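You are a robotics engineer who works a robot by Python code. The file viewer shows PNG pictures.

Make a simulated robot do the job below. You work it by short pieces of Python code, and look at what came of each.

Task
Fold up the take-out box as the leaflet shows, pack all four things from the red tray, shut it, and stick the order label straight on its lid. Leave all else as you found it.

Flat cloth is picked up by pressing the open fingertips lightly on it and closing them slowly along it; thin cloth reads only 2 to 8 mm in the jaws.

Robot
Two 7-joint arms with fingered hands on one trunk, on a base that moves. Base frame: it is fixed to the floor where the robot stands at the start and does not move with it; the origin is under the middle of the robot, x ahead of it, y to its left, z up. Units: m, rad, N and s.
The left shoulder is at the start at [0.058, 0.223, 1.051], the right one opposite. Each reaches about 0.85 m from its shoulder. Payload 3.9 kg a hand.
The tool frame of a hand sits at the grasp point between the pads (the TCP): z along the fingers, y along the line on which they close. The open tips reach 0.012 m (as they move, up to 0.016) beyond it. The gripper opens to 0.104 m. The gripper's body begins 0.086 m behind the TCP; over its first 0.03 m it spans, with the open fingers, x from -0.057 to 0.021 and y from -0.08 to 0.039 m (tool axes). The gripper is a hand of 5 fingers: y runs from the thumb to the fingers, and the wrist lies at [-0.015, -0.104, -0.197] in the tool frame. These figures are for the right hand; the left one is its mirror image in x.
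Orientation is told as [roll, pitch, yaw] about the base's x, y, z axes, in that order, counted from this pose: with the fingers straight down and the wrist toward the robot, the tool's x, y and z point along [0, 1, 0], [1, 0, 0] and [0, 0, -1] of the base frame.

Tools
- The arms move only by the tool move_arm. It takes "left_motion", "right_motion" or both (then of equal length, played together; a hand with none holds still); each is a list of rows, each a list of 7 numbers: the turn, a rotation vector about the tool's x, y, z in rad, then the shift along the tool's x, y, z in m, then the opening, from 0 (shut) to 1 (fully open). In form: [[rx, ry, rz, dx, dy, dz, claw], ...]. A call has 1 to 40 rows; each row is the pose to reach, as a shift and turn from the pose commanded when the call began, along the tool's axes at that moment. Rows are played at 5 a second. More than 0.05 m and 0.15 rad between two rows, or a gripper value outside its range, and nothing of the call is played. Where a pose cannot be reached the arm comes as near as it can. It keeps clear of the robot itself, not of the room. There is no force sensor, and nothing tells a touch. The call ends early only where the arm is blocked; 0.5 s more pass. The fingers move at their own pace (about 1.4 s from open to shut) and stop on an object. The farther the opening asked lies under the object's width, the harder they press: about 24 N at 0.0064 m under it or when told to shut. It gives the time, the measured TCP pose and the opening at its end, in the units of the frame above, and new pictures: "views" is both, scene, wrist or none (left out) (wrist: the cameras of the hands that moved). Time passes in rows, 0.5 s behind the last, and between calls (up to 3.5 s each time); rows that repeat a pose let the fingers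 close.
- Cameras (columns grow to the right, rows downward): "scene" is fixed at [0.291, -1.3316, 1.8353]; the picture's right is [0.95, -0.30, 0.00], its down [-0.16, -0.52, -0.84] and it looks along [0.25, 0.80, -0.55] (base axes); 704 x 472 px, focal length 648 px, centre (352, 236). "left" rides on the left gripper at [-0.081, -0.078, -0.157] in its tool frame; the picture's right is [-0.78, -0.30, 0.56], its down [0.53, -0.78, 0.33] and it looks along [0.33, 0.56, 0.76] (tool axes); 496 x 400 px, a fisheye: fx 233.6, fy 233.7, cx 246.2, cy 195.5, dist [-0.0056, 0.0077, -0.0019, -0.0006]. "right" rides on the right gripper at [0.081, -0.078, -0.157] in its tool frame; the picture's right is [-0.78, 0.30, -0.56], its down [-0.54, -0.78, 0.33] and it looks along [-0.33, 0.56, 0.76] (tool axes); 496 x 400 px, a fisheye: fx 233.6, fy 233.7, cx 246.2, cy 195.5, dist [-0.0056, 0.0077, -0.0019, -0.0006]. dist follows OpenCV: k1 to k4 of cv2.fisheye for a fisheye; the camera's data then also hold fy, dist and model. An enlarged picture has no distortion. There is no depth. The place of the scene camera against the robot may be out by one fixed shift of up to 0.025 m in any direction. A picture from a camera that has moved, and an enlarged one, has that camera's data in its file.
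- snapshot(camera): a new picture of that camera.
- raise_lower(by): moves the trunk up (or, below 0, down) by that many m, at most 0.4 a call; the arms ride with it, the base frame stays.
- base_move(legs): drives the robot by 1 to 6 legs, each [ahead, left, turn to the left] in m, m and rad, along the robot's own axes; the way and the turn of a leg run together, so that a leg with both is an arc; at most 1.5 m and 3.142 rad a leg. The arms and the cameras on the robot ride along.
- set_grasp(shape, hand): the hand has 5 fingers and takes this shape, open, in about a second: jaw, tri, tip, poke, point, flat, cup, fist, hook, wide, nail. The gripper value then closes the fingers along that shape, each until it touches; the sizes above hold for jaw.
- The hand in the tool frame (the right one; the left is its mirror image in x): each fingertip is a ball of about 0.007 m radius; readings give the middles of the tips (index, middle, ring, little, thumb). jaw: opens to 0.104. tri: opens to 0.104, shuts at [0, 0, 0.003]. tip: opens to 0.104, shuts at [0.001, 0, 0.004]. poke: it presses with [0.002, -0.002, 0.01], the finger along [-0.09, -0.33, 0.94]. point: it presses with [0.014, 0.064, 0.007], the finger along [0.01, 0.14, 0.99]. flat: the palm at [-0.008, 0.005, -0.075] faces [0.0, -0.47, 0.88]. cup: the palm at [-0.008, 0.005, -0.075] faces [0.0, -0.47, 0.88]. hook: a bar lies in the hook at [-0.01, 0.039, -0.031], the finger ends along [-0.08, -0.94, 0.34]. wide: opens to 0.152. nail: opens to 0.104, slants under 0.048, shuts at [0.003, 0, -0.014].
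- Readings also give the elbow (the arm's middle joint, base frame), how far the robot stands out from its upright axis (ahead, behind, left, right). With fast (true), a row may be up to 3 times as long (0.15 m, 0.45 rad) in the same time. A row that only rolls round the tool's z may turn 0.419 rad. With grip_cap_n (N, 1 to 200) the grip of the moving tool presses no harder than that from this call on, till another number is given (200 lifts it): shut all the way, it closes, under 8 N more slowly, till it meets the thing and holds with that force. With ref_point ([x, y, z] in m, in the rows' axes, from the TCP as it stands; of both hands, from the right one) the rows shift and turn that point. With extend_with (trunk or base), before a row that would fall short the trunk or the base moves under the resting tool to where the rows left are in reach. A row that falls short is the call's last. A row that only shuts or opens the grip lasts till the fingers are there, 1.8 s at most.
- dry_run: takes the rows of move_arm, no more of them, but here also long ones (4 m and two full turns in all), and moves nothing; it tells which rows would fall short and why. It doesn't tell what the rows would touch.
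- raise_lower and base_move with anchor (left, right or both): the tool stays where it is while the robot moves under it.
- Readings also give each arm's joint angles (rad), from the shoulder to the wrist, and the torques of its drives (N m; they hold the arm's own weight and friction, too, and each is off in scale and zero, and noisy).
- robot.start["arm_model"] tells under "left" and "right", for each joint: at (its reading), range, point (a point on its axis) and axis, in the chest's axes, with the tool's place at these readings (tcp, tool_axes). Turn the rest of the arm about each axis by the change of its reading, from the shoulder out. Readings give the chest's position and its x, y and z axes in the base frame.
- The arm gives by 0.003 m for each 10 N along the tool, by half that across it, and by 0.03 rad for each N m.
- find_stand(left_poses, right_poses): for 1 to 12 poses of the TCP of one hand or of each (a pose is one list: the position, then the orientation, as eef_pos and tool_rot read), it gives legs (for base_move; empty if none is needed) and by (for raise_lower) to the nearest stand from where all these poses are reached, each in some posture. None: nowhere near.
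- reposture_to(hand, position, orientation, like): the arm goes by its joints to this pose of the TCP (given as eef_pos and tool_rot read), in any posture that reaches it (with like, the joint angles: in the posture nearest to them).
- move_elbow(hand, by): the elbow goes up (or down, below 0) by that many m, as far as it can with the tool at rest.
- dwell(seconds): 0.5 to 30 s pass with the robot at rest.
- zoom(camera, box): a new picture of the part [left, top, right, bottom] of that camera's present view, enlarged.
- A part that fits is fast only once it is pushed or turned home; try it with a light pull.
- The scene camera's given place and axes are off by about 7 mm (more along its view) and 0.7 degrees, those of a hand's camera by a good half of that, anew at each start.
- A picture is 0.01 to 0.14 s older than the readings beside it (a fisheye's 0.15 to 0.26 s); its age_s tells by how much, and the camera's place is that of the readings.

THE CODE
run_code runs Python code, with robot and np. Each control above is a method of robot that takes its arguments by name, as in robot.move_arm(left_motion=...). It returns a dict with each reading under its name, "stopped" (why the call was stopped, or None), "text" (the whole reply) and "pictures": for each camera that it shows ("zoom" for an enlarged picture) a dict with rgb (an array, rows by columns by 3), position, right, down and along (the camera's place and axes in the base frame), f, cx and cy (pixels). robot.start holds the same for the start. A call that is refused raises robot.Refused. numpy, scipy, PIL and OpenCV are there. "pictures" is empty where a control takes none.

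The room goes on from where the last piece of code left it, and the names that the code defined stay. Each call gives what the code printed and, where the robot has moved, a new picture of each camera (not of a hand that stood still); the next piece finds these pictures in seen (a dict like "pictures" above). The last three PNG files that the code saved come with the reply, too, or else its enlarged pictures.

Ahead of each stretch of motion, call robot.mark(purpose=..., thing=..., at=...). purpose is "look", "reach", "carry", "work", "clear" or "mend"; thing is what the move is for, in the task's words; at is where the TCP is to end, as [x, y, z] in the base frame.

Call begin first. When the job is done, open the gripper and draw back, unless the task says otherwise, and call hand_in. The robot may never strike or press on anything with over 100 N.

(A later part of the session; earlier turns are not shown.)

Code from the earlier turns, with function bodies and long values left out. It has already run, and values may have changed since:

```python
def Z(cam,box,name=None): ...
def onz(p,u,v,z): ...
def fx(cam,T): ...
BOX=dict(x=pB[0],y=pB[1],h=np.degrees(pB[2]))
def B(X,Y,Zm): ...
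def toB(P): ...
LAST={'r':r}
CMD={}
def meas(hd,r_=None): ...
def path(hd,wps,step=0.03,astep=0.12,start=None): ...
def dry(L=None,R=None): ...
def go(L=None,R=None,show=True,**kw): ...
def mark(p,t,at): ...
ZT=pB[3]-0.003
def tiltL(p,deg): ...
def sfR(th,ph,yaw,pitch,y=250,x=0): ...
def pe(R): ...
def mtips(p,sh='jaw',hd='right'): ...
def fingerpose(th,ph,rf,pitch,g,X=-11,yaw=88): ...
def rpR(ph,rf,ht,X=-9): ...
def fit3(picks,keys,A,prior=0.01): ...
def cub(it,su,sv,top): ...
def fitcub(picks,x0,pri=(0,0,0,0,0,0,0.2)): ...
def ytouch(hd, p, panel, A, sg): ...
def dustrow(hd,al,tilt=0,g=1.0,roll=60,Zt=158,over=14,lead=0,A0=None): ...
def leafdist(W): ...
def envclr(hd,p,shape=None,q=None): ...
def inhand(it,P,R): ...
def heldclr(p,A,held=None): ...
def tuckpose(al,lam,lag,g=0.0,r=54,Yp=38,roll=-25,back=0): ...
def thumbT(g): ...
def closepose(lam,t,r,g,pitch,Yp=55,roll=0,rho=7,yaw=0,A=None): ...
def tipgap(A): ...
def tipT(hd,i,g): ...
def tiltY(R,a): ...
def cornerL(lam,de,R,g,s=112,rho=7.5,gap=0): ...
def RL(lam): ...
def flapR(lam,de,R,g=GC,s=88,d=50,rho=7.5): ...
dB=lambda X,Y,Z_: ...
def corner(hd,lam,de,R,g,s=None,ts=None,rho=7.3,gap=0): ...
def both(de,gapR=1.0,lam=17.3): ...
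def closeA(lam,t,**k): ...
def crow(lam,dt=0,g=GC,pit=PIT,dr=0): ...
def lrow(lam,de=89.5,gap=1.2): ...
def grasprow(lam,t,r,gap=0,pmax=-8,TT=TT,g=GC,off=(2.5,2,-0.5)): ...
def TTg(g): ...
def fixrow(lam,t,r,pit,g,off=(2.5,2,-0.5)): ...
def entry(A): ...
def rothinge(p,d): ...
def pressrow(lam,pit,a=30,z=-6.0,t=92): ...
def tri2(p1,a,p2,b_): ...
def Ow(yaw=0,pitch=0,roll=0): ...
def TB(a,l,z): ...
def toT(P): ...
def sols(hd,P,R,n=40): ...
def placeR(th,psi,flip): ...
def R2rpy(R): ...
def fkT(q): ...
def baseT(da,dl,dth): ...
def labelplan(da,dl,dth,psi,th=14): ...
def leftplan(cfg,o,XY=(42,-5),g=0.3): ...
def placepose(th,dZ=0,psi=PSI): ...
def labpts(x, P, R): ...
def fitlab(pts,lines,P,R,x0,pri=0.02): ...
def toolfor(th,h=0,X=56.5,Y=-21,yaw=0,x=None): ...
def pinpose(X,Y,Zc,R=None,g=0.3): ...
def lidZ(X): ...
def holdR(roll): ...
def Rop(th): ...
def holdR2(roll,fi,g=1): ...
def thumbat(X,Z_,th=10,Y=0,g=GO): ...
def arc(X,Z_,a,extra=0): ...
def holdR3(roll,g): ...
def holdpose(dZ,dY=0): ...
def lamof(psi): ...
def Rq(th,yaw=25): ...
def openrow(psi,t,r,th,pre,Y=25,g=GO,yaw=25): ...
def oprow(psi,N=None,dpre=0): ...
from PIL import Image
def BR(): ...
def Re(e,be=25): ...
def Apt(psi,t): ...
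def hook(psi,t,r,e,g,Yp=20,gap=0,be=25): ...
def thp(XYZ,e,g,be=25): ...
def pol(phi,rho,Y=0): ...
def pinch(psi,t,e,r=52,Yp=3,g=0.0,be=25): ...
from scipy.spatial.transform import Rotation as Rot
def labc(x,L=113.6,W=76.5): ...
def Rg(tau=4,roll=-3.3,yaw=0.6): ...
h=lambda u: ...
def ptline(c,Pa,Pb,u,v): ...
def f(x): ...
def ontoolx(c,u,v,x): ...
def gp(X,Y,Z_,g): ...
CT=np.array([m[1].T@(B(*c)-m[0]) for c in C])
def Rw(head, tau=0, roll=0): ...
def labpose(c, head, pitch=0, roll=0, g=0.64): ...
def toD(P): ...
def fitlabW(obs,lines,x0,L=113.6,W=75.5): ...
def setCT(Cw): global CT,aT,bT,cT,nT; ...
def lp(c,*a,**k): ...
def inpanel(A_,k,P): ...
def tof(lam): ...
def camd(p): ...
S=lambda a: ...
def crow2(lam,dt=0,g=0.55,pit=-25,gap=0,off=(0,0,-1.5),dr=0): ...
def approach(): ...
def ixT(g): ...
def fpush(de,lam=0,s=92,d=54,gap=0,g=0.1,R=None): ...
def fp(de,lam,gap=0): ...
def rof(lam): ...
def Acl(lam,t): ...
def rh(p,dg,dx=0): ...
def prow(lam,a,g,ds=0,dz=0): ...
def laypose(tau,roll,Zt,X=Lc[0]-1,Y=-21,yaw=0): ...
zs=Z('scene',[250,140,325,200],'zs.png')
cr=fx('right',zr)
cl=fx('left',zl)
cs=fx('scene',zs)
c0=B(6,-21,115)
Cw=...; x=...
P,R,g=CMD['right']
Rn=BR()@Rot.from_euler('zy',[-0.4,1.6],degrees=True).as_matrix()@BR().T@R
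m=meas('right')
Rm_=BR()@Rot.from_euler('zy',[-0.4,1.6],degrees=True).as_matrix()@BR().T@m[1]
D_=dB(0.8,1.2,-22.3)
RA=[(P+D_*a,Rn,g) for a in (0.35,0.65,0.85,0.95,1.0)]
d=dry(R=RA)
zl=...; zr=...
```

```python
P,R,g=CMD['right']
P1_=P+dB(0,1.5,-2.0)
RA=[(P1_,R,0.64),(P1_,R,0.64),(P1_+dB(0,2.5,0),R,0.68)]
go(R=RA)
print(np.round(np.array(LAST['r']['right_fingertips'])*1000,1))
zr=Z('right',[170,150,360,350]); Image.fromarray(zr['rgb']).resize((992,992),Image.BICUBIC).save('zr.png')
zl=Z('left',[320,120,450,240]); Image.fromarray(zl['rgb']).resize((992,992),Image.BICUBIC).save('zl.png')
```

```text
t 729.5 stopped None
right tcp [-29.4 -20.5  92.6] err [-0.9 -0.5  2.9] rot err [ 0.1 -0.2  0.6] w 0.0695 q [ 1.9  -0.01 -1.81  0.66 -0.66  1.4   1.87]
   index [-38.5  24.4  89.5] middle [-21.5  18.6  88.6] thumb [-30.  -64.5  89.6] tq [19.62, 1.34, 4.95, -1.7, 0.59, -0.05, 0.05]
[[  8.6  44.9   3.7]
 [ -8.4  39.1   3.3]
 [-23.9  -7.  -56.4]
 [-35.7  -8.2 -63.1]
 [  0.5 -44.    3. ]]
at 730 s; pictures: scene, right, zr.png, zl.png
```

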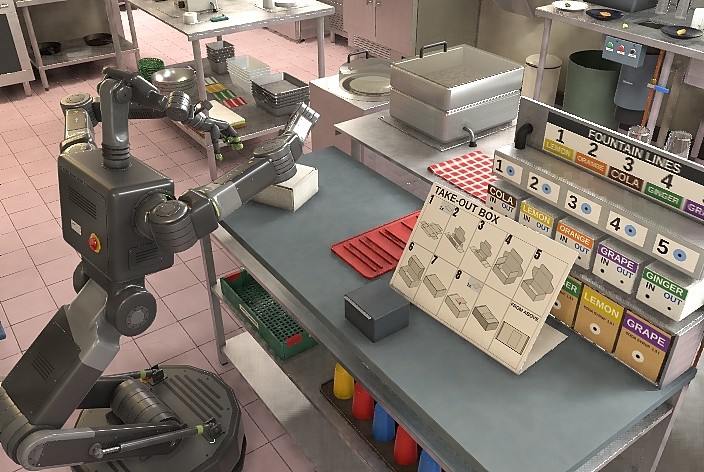

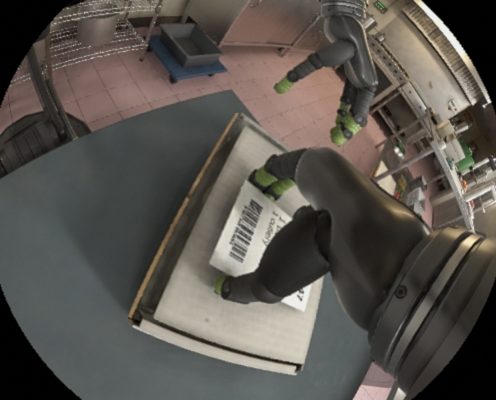

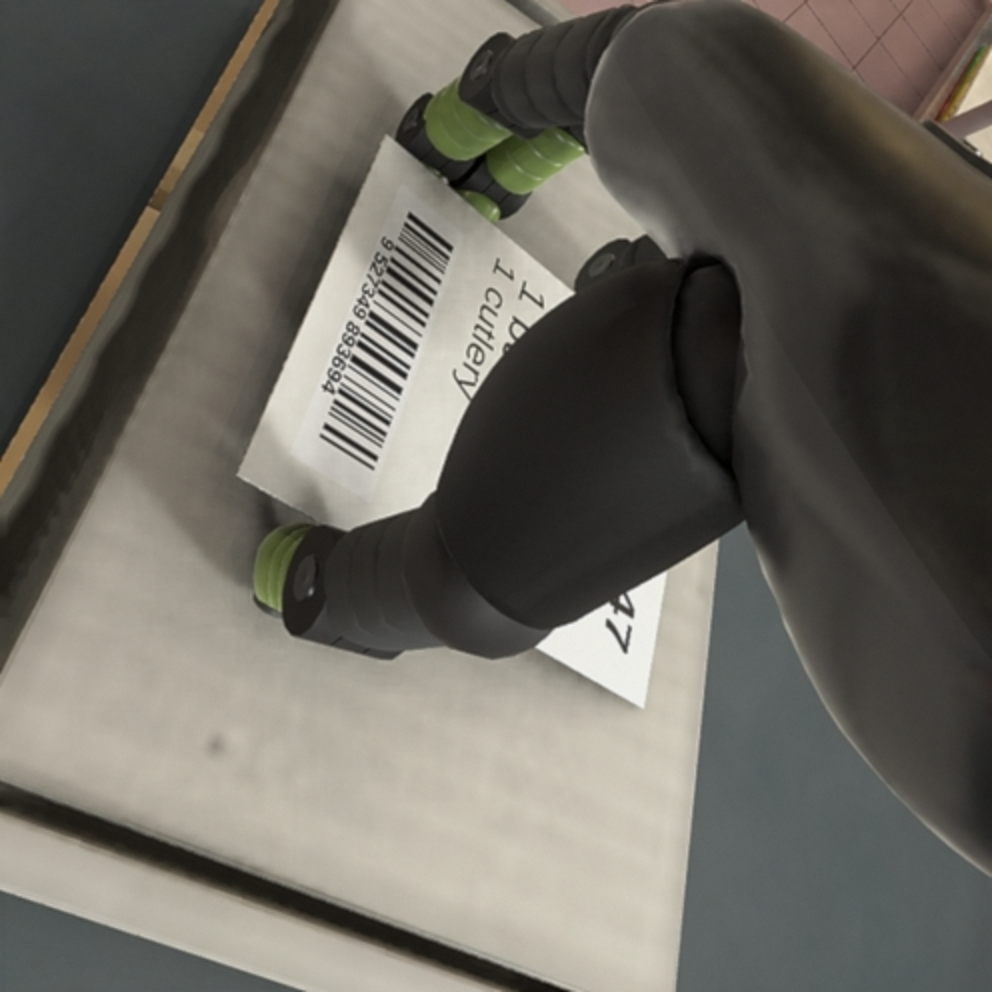

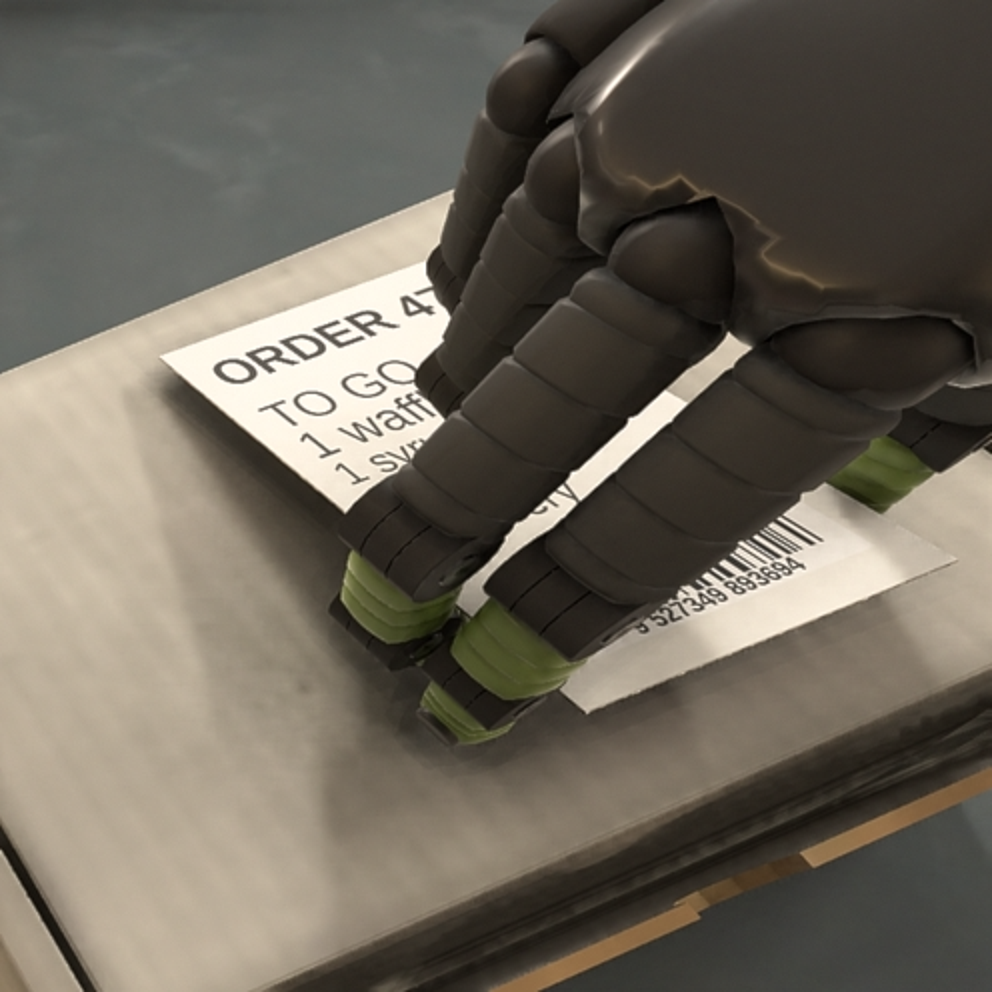

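```python
cr=fx('right',zr); cl=fx('left',zl)
x,Cw=fitlabW([(cr,h(387),h(134),2),(cr,h(236),h(475),3),(cr,h(644),h(709),1),(cl,h(160),h(357),0),(cl,h(586),h(714),2),(cl,h(958),h(561),3)],[],x,W=76)
print([toB(c).round(1) for c in Cw],'yaw',x[3]-BOX['h']); setCT(Cw)
a=toB(Cw[0]+Cw[1]-Cw[2]-Cw[3]+B(0,0,0)); print(np.degrees(np.arctan2(a[1],a[0])))
```

```text
fit [626.9 527.3 884.4  45.7   9.4   3.9] res [-0.1 -0.  -0.7  0.   0.   0.1 -0.9 -0.2 -0.1 -0.2  0.3 -0. ]
[array([62.3, 20.2, 87.6]), array([ 61.2, -55.6,  82.5]), array([-49.8,  20.6, 106.2]), array([-50.9, -55.3, 101.1])] yaw -0.1849669837498098
[[-92.   40.4  -2.1]
 [-91.  -35.5   3.2]
 [ 21.1  41.1 -12.1]
 [ 22.1 -34.7  -6.9]]
-0.18496698374975112
at 730 s; pictures: none, as the robot has not moved
```

```python
P,R,g=CMD['right']
RA=[(P+dB(0,y,-0.8),R,g) for y,g in [(1.0,0.72),(1.0,0.72),(2.2,0.76),(2.2,0.76),(3.2,0.80),(3.5,0.85),(3.5,0.92)]]
go(R=RA)
print(np.round(np.array(LAST['r']['right_fingertips'])*1000,1))
zr=Z('right',[170,150,360,350]); Image.fromarray(zr['rgb']).resize((992,992),Image.BICUBIC).save('zr.png')
zl=Z('left',[320,120,450,240]); Image.fromarray(zl['rgb']).resize((992,992),Image.BICUBIC).save('zl.png')
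```

```text
t 732.2 stopped None
right tcp [-28.4 -18.5  90.3] err [ 0.2 -2.   1.4] rot err [ 0.1 -0.2  0.6] w 0.0976 q [ 1.89 -0.02 -1.81  0.66 -0.66  1.4   1.87]
   index [-38.5  37.1  86.9] middle [-22.   38.6  85.8] thumb [-28.2 -73.8  87.5] tq [18.85, 1.11, 4.97, -2.06, 0.59, -0.07, 0.11]
[[  9.6  55.7   4. ]
 [ -7.   57.1   3.9]
 [-23.9  -7.  -56.4]
 [-36.6  -8.3 -62.4]
 [ -0.2 -55.3   2.8]]
at 732 s; pictures: scene, right, zr.png, zl.png
```

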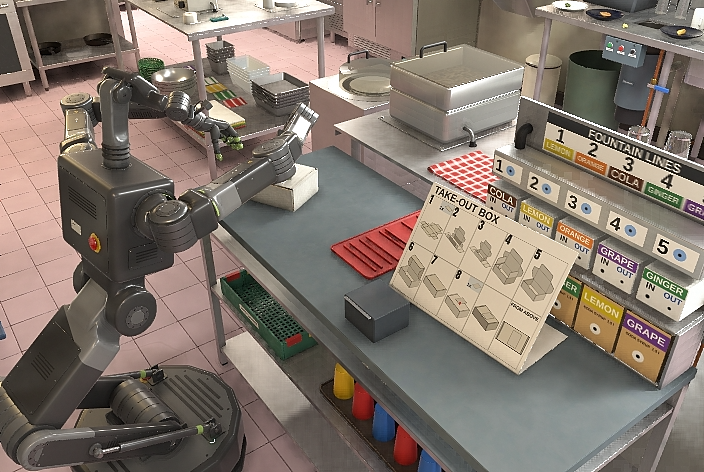

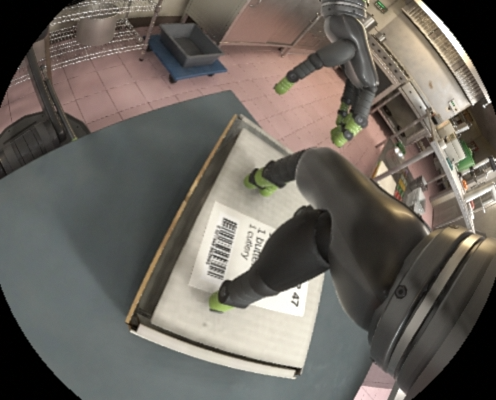

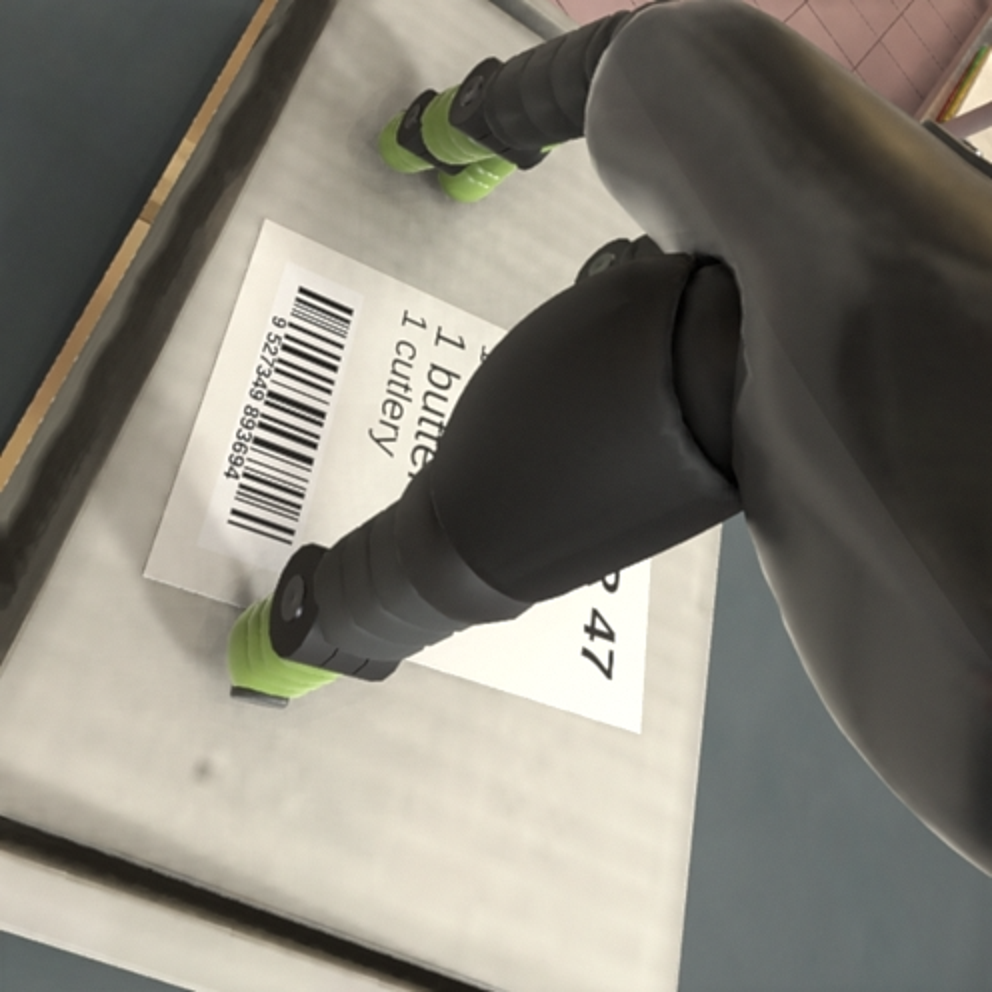

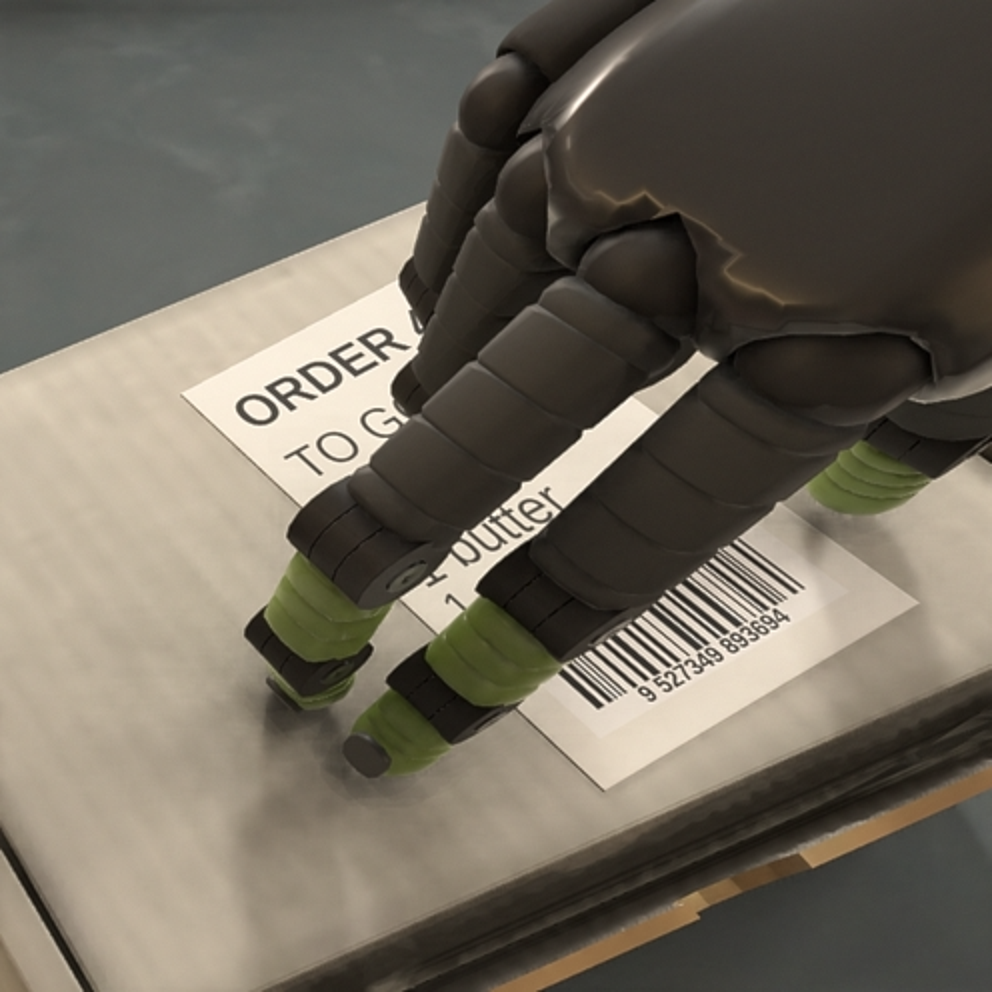

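```python
cr=fx('right',zr); cl=fx('left',zl)
x,Cw=fitlabW([(cr,h(264),h(219),2),(cr,h(143),h(576),3),(cr,h(640),h(733),1),(cl,h(180),h(393),0),(cl,h(605),h(791),2),(cl,h(920),h(603),3)],[],x,W=76)
print([toB(c).round(1) for c in Cw],'yaw',x[3]-BOX['h'],'centre',toB(Cw.mean(0)).round(1))
for c,pts in [(cr,[(0,690),(240,175)]),(cr,[(722,525),(677,985)]),(cl,[(262,985),(990,655)]),(cl,[(0,373),(420,203)])]:
    q=[toB(onz(c,h(u),h(v),ZT+0.080)) for u,v in pts]; d_=q[1]-q[0]; print(np.round(q,1).tolist(),np.degrees(np.arctan2(-d_[0]*np.sign(d_[1]),abs(d_[1]))).round(2))
print([toB(onz(cr,h(u),h(v),ZT+0.0805)).round(1) for u,v in [(264,219),(143,576),(640,733)]])
```

```text
fit [ 6.283e+02  5.190e+02  8.706e+02  5.160e+01 -1.700e+00  3.000e-01] res [ 0.6 -0.6 -0.2  0.5  0.5  0.8 -0.5  0.4  0.3  0.4 -0.1  0.3]
[array([53.4, 19.2, 82.5]), array([ 61. , -56.4,  82. ]), array([-59.6,   7.8,  79.2]), array([-51.9, -67.8,  78.7])] yaw 5.766980317515866 centre [  0.7 -24.3  80.6]
[[-65.8, -90.6, 80.0], [-69.0, 12.8, 80.0]] 1.82
[[79.9, -2.0, 80.0], [79.8, -95.0, 80.0]] -0.08
[[-65.3, 82.8, 80.0], [-64.6, -67.1, 80.0]] 0.26
[[81.2, 49.5, 80.0], [80.4, -68.9, 80.0]] -0.39
[array([-60.2,   6.1,  80.5]), array([-52.4, -67.6,  80.5]), array([ 61.8, -55.7,  80.5])]
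at 732 s; pictures: none, as the robot has not moved
```

```python
def tq(XYZ,roll,g,tau=-2,yaw=0):
    R=Rg(tau,roll,yaw); return (B(*XYZ)-R@thumbT(g),R,g)
E=np.array([0.2,-2,1.6])
RA=[tq(np.array(c)-E,ro,g) for c,ro,g in [((-30,-76,92),5,0.92),((-37,-79,94),10,0.76),((-44,-78,93),12,0.6),((-44,-76,89.5),12,0.6),((-44,-73,87.6),12,0.6),((-44,-69,87.6),12,0.6),((-44,-66,87.6),12,0.6),((-44,-63,87.6),12,0.6),((-44,-60.5,87.6),12,0.6)]]
for p in RA[:4]: print(toB(p[0]+p[1]@ixT(p[2])).round(1))
d=dry(R=RA)
if d.startswith('every'):
    mark('work','order label',RA[-1][0]); go(R=RA)
    zr=Z('right',[170,150,360,350]); Image.fromarray(zr['rgb']).resize((992,992),Image.BICUBIC).save('zr.png')
    zl=Z('left',[320,120,450,240]); Image.fromarray(zl['rgb']).resize((992,992),Image.BICUBIC).save('zl.png')
```

```text
[-39.   36.4  98.4]
[-46.   15.9 107.3]
[-53.   -0.  106.2]
[-53.    2.  102.7]
every row is in reach
right fingertips at the last pose, as now bent (base frame): [[0.55, 0.519, 0.896], [0.56, 0.533, 0.895], [0.627, 0.494, 0.94], [0.637, 0.502, 0.946], [0.635, 0.451, 0.873]]
t 734.4 stopped None
right tcp [-43.1 -23.5  99.2] err [ 1.  -2.8  2.7] rot err [ 0.  -0.1  0.3] w 0.0627 q [ 1.85  0.17 -1.71  0.88 -0.59  1.28  1.82]
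   index [-50.9  15.1 103.1] middle [-34.8  15.1 102.7] thumb [-43.1 -60.6  88.4] tq [18.84, 0.82, 6.34, -1.65, 0.72, -0.13, 0.03]
at 734 s; pictures: scene, right, zr.png, zl.png
```

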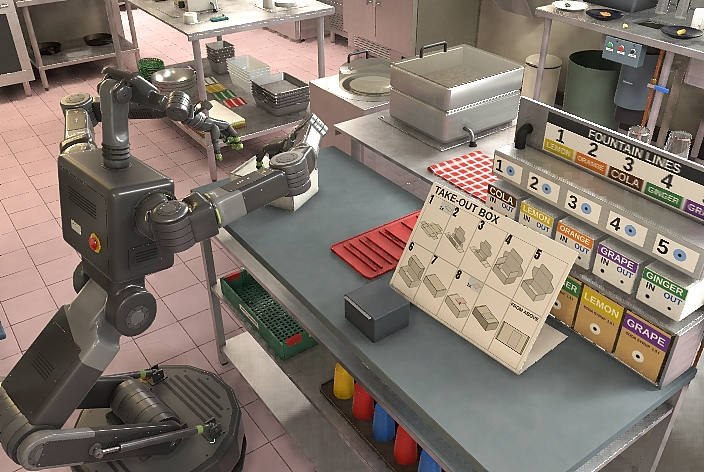

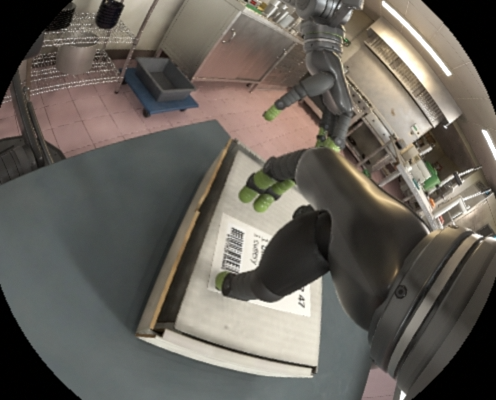

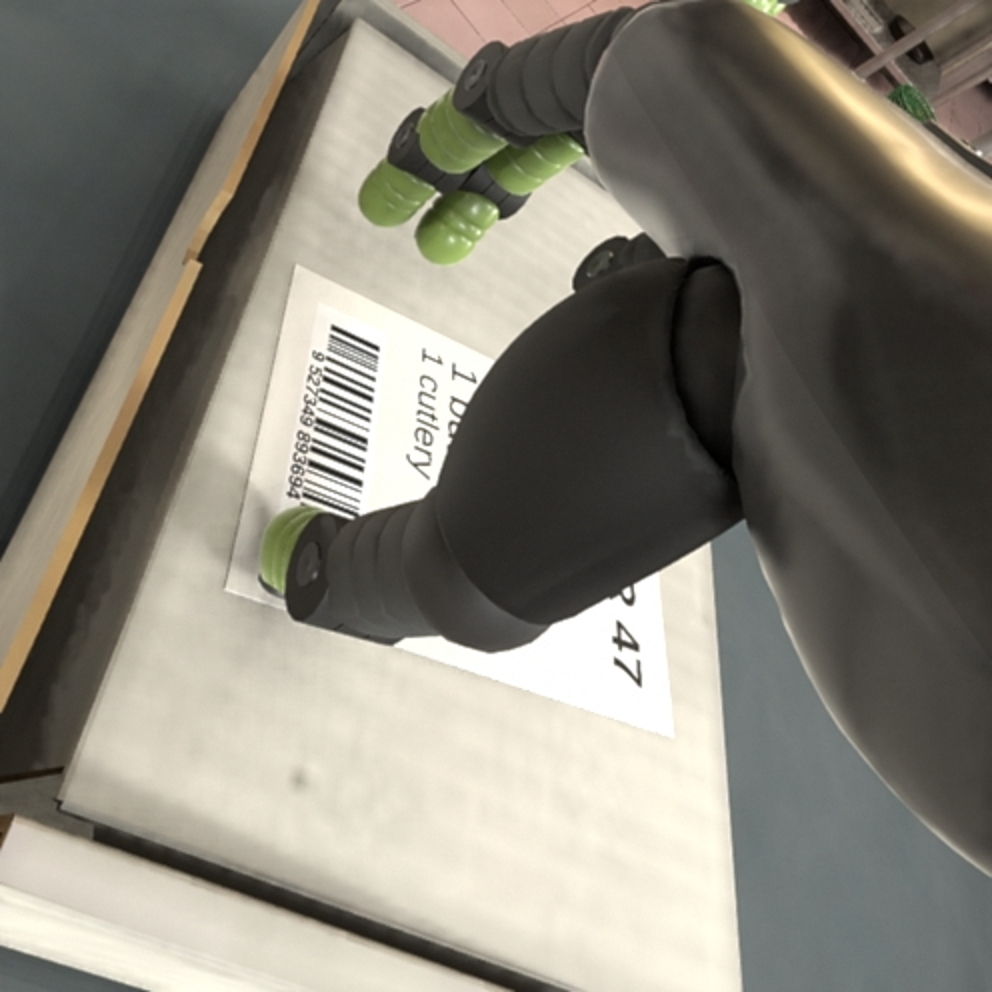

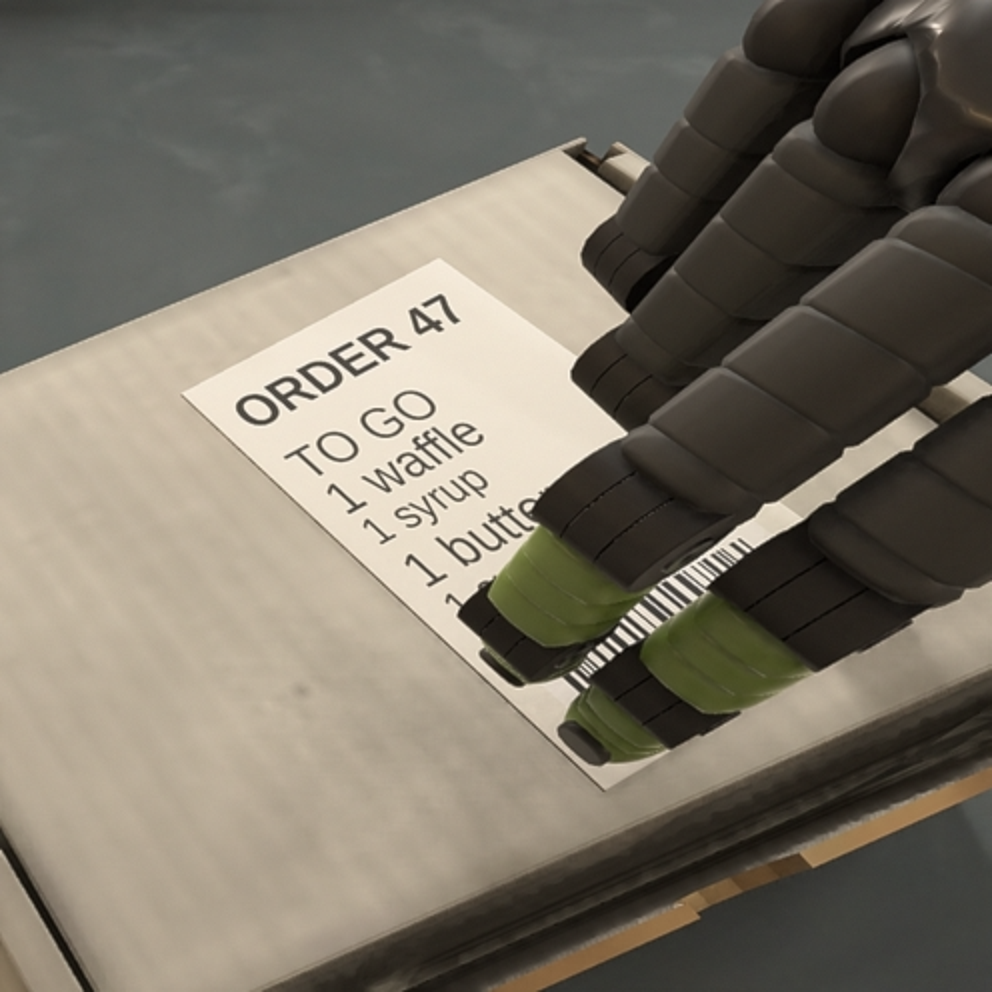

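```python
cr=fx('right',zr); cl=fx('left',zl)
for nm,a,b in [('NL',(295,264),(605,791)),('FR',(674,736),(440,258))]:
    o=tri2(cr,(h(a[0]),h(a[1])),cl,(h(b[0]),h(b[1]))); print(nm,toB(o[0]).round(1),o[1])
z4=Z('right',[200,260,250,310]); Image.fromarray(z4['rgb']).resize((992,992),Image.BICUBIC).save('z4.png')
z5=Z('scene',[262,160,312,200],'z5.png')
z6=Z('left',[385,185,445,245]); Image.fromarray(z6['rgb']).resize((992,992),Image.BICUBIC).save('z6.png')
print(LAST['r']['right_joint torques'])
```

```text
NL [-58.9   7.2  78.6] 0.4
FR [ 60.  -55.9  83.4] 0.4
[18.84, 0.82, 6.34, -1.65, 0.72, -0.13, 0.03]
at 734 s; pictures: z4.png, z5.png, z6.png
```

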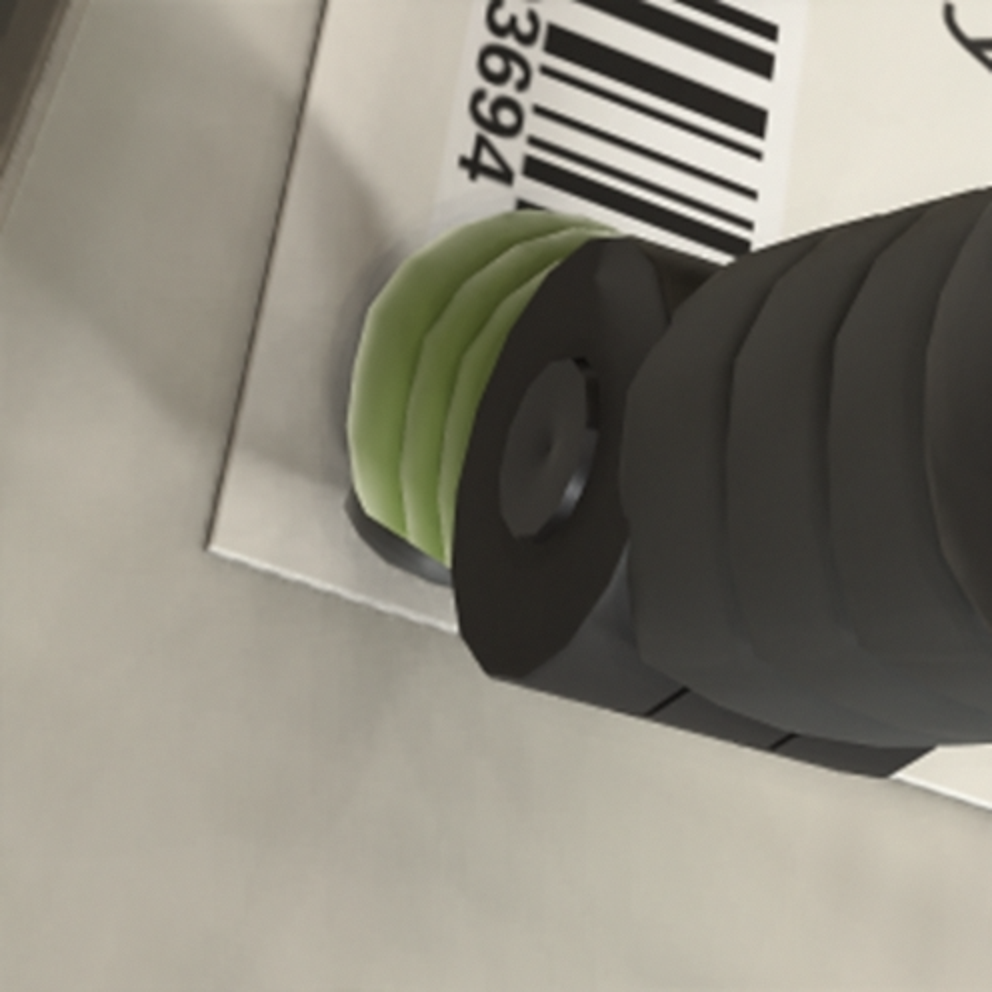

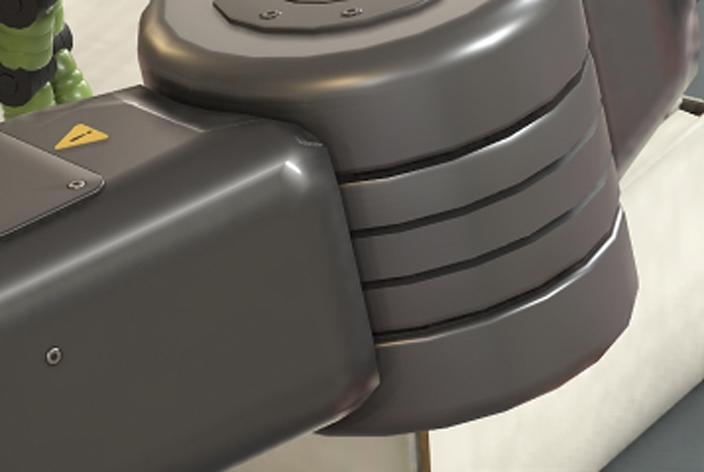

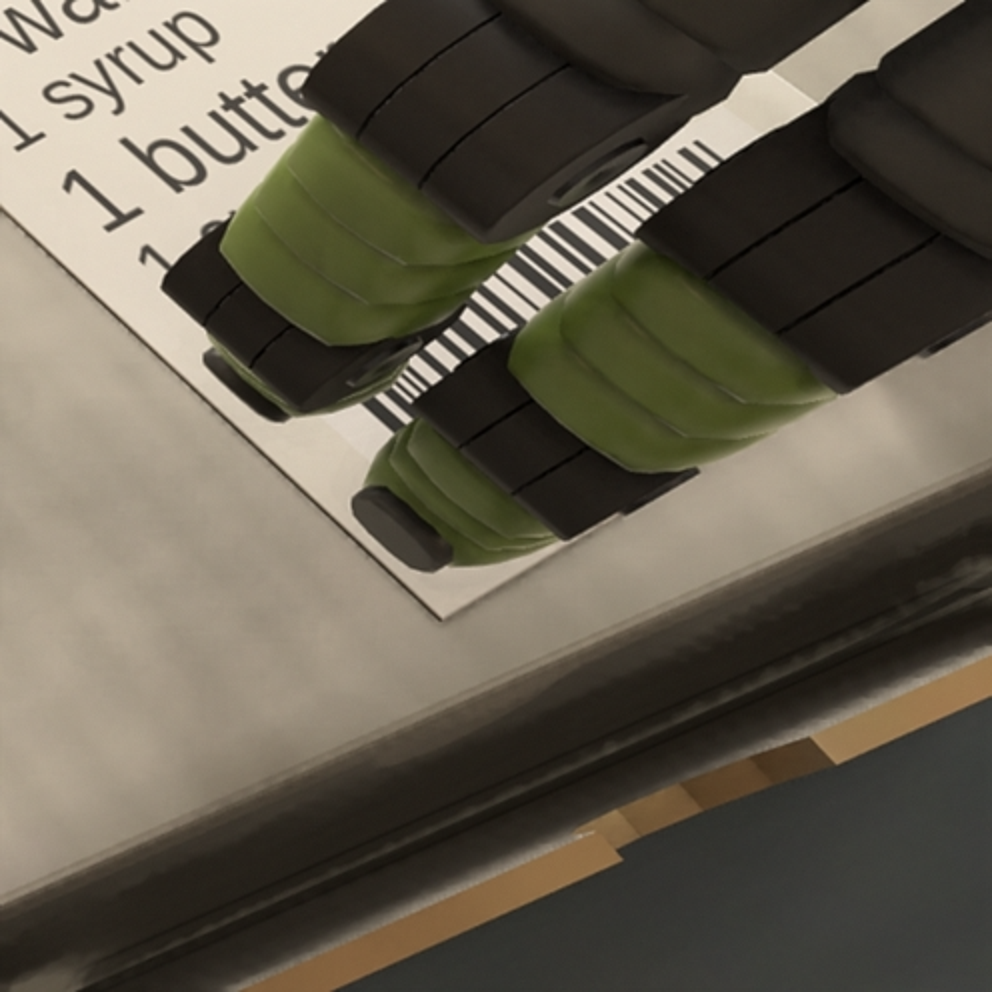

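```python
z6a=z6
E=np.array([1,0,2.2])
RA=[tq(np.array(c)-E,12,0.6) for c in [(-44,-66,89.5),(-44,-72,88.5),(-44,-73,86.8),(-44,-73,85.8)]]
go(R=RA)
z4=Z('right',[200,260,250,310]); Image.fromarray(z4['rgb']).resize((992,992),Image.BICUBIC).save('z4.png')
z6=Z('left',[385,185,445,245]); Image.fromarray(z6['rgb']).resize((992,992),Image.BICUBIC).save('z6.png')
import cv2
def shift(a,b,box):
    g=lambda z:cv2.cvtColor(z['rgb'],cv2.COLOR_RGB2GRAY).astype(np.float32)[box[1]:box[3],box[0]:box[2]]
    return np.round(cv2.phaseCorrelate(g(a),g(b))[0],2)
def edgev(z,u,v0,v1):
    g=cv2.cvtColor(z['rgb'],cv2.COLOR_RGB2GRAY).astype(float)[v0:v1,u-3:u+4].mean(1); d=-np.diff(cv2.GaussianBlur(g,(1,5),0).ravel()); i=np.argmax(d); w=d[max(i-3,0):i+4].clip(0); return round(v0+max(i-3,0)+(w*np.arange(len(w))).sum()/w.sum(),2)
for z in (z6a,z6): print([edgev(z,u,v0,v1) for u,v0,v1 in [(30,410,470),(120,370,425),(200,335,385)]])
```

```text
t 735.4 stopped None
right tcp [-44.4 -36.   97.5] err [ 0.5 -0.8  3.4] rot err [ 0.  -0.1  0.3] w 0.0624 q [ 1.84  0.19 -1.71  0.88 -0.59  1.3   1.81]
   index [-52.2   2.6 101.4] middle [-36.1   2.6 101. ] thumb [-44.4 -73.1  86.7] tq [17.54, 0.61, 5.39, -1.56, 0.5, -0.1, -0.08]
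[np.float64(439.13), np.float64(400.08), np.float64(364.07)]
[np.float64(438.3), np.float64(398.96), np.float64(363.92)]
at 735 s; pictures: scene, right, z4.png, z6.png
```

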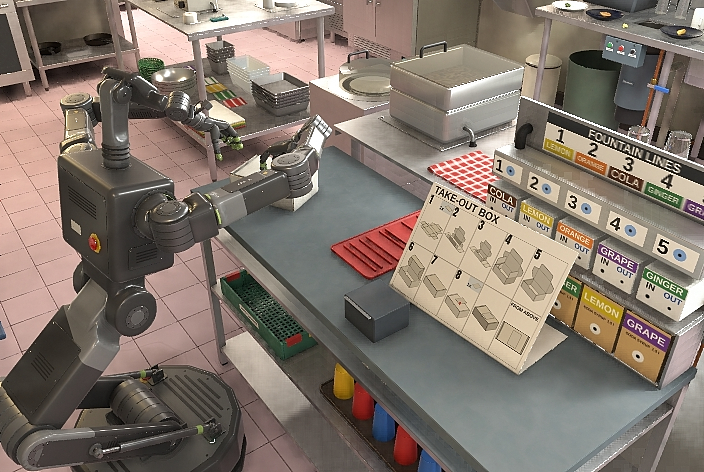

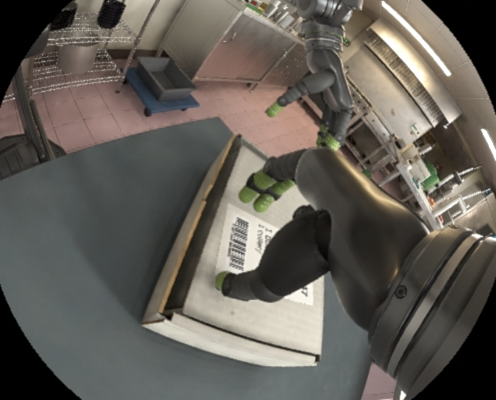

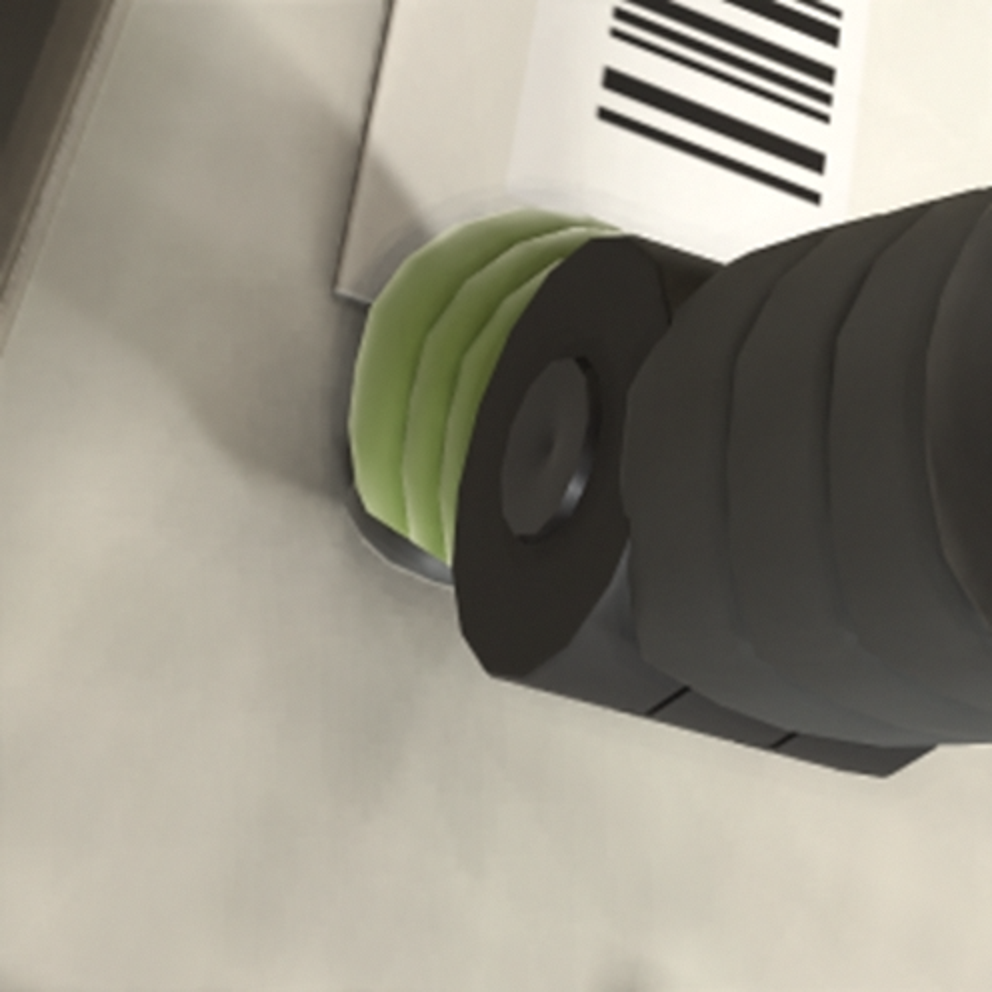

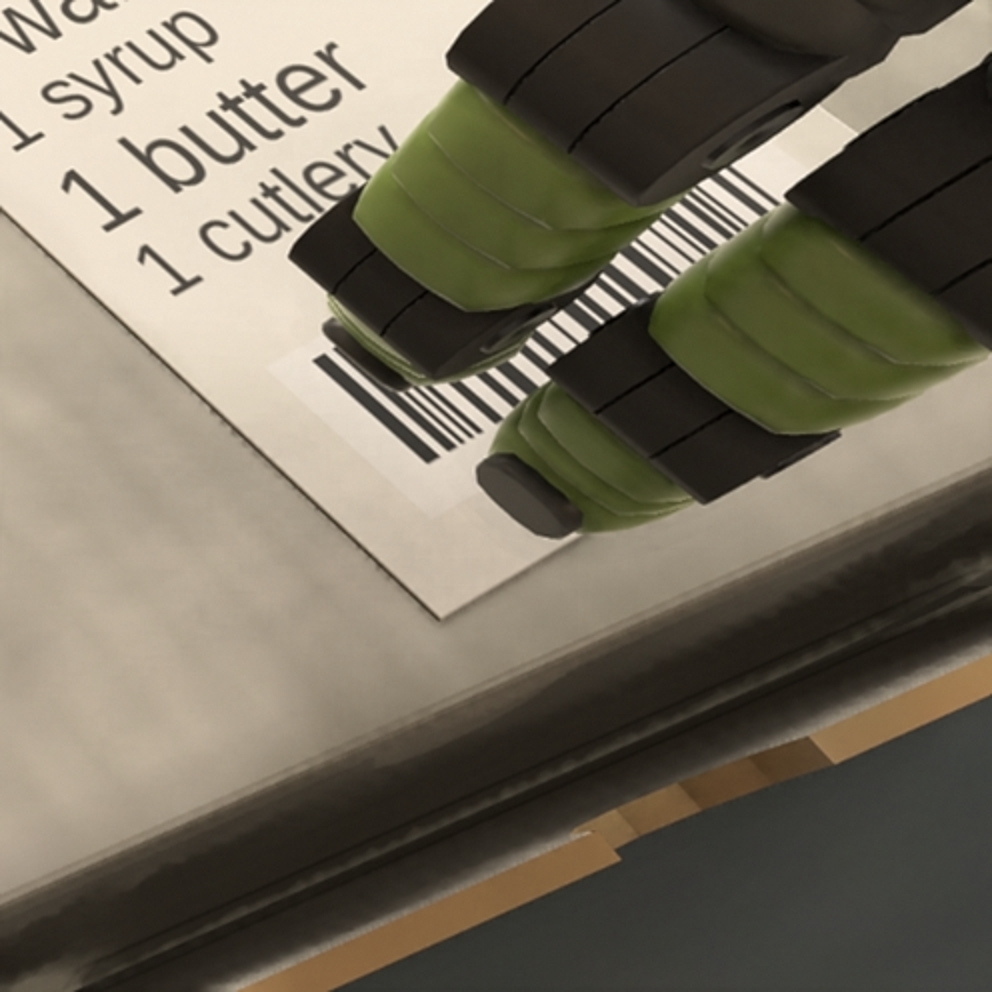

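```python
mdT=np.array(LAST['r']['right_fingertips'][1]); print(mdT)
def mq(XYZ,roll=12,g=0.6,tau=-5,yaw=0):
    R=Rg(tau,roll,yaw); return (B(*XYZ)-R@mdT,R,g)
E=np.array([0.5,-0.5,2.6])
wps=[mq(np.array((-37,-3,110))-E,tau=-3)+(0.01,),mq(np.array((-41,-66,112))-E)+(0.025,),mq(np.array((-42,-77,104))-E)+(0.012,),mq(np.array((-42,-76,92))-E)+(0.007,),mq(np.array((-42,-75,88.0))-E)+(0.002,)]
RA=path('right',wps)
for p in RA: print(toB(p[0]+p[1]@thumbT(0.6)).round(0),end=' ')
d=dry(R=RA+[mq(np.array((-42,-58,87.0))-E)])
if d.startswith('every'):
    mark('work','order label',RA[-1][0]); go(R=RA)
    z6=Z('left',[385,185,445,245]); Image.fromarray(z6['rgb']).resize((992,992),Image.BICUBIC).save('z6.png')
    z7=Z('left',[405,160,450,205]); Image.fromarray(z7['rgb']).resize((992,992),Image.BICUBIC).save('z7.png')
    z4=Z('right',[225,165,290,230]); Image.fromarray(z4['rgb']).resize((992,992),Image.BICUBIC).save('z4.png')
    print([edgev(z6,u,v0,v1) for u,v0,v1 in [(30,410,470),(120,370,425),(200,335,385)]])
```

```text
[-0.0087  0.0384  0.0042]
[-46. -76.  89.] [-46. -79.  93.] [ -47. -100.   94.] [ -49. -121.   95.] [ -50. -142.   96.] [ -51. -147.   92.] [ -51. -153.   88.] [ -51. -152.   82.] [ -51. -152.   76.] [ -51. -152.   74.] [ -51. -151.   73.] [ -51. -151.   72.] every row is in reach
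right fingertips at the last pose, as now bent (base frame): [[0.612, 0.451, 0.877], [0.624, 0.464, 0.876], [0.679, 0.44, 0.924], [0.689, 0.448, 0.928], [0.672, 0.405, 0.862]]
t 738.3 stopped None
right tcp [ -50.7 -116.1   83.4] err [ 0.1 -3.   1.1] rot err [-0.2 -0.4  0.3] w 0.0624 q [ 1.81  0.25 -1.7   0.74 -0.59  1.48  1.7 ]
   index [-59.8 -78.3  87.9] middle [-42.6 -77.4  86.3] thumb [ -50.8 -153.3   72.7] tq [19.33, 0.93, 5.65, -1.05, 0.84, -0.01, -0.04]
[np.float64(439.44), np.float64(399.4), np.float64(364.06)]
at 738 s; pictures: scene, right, z6.png, z7.png, z4.png
```

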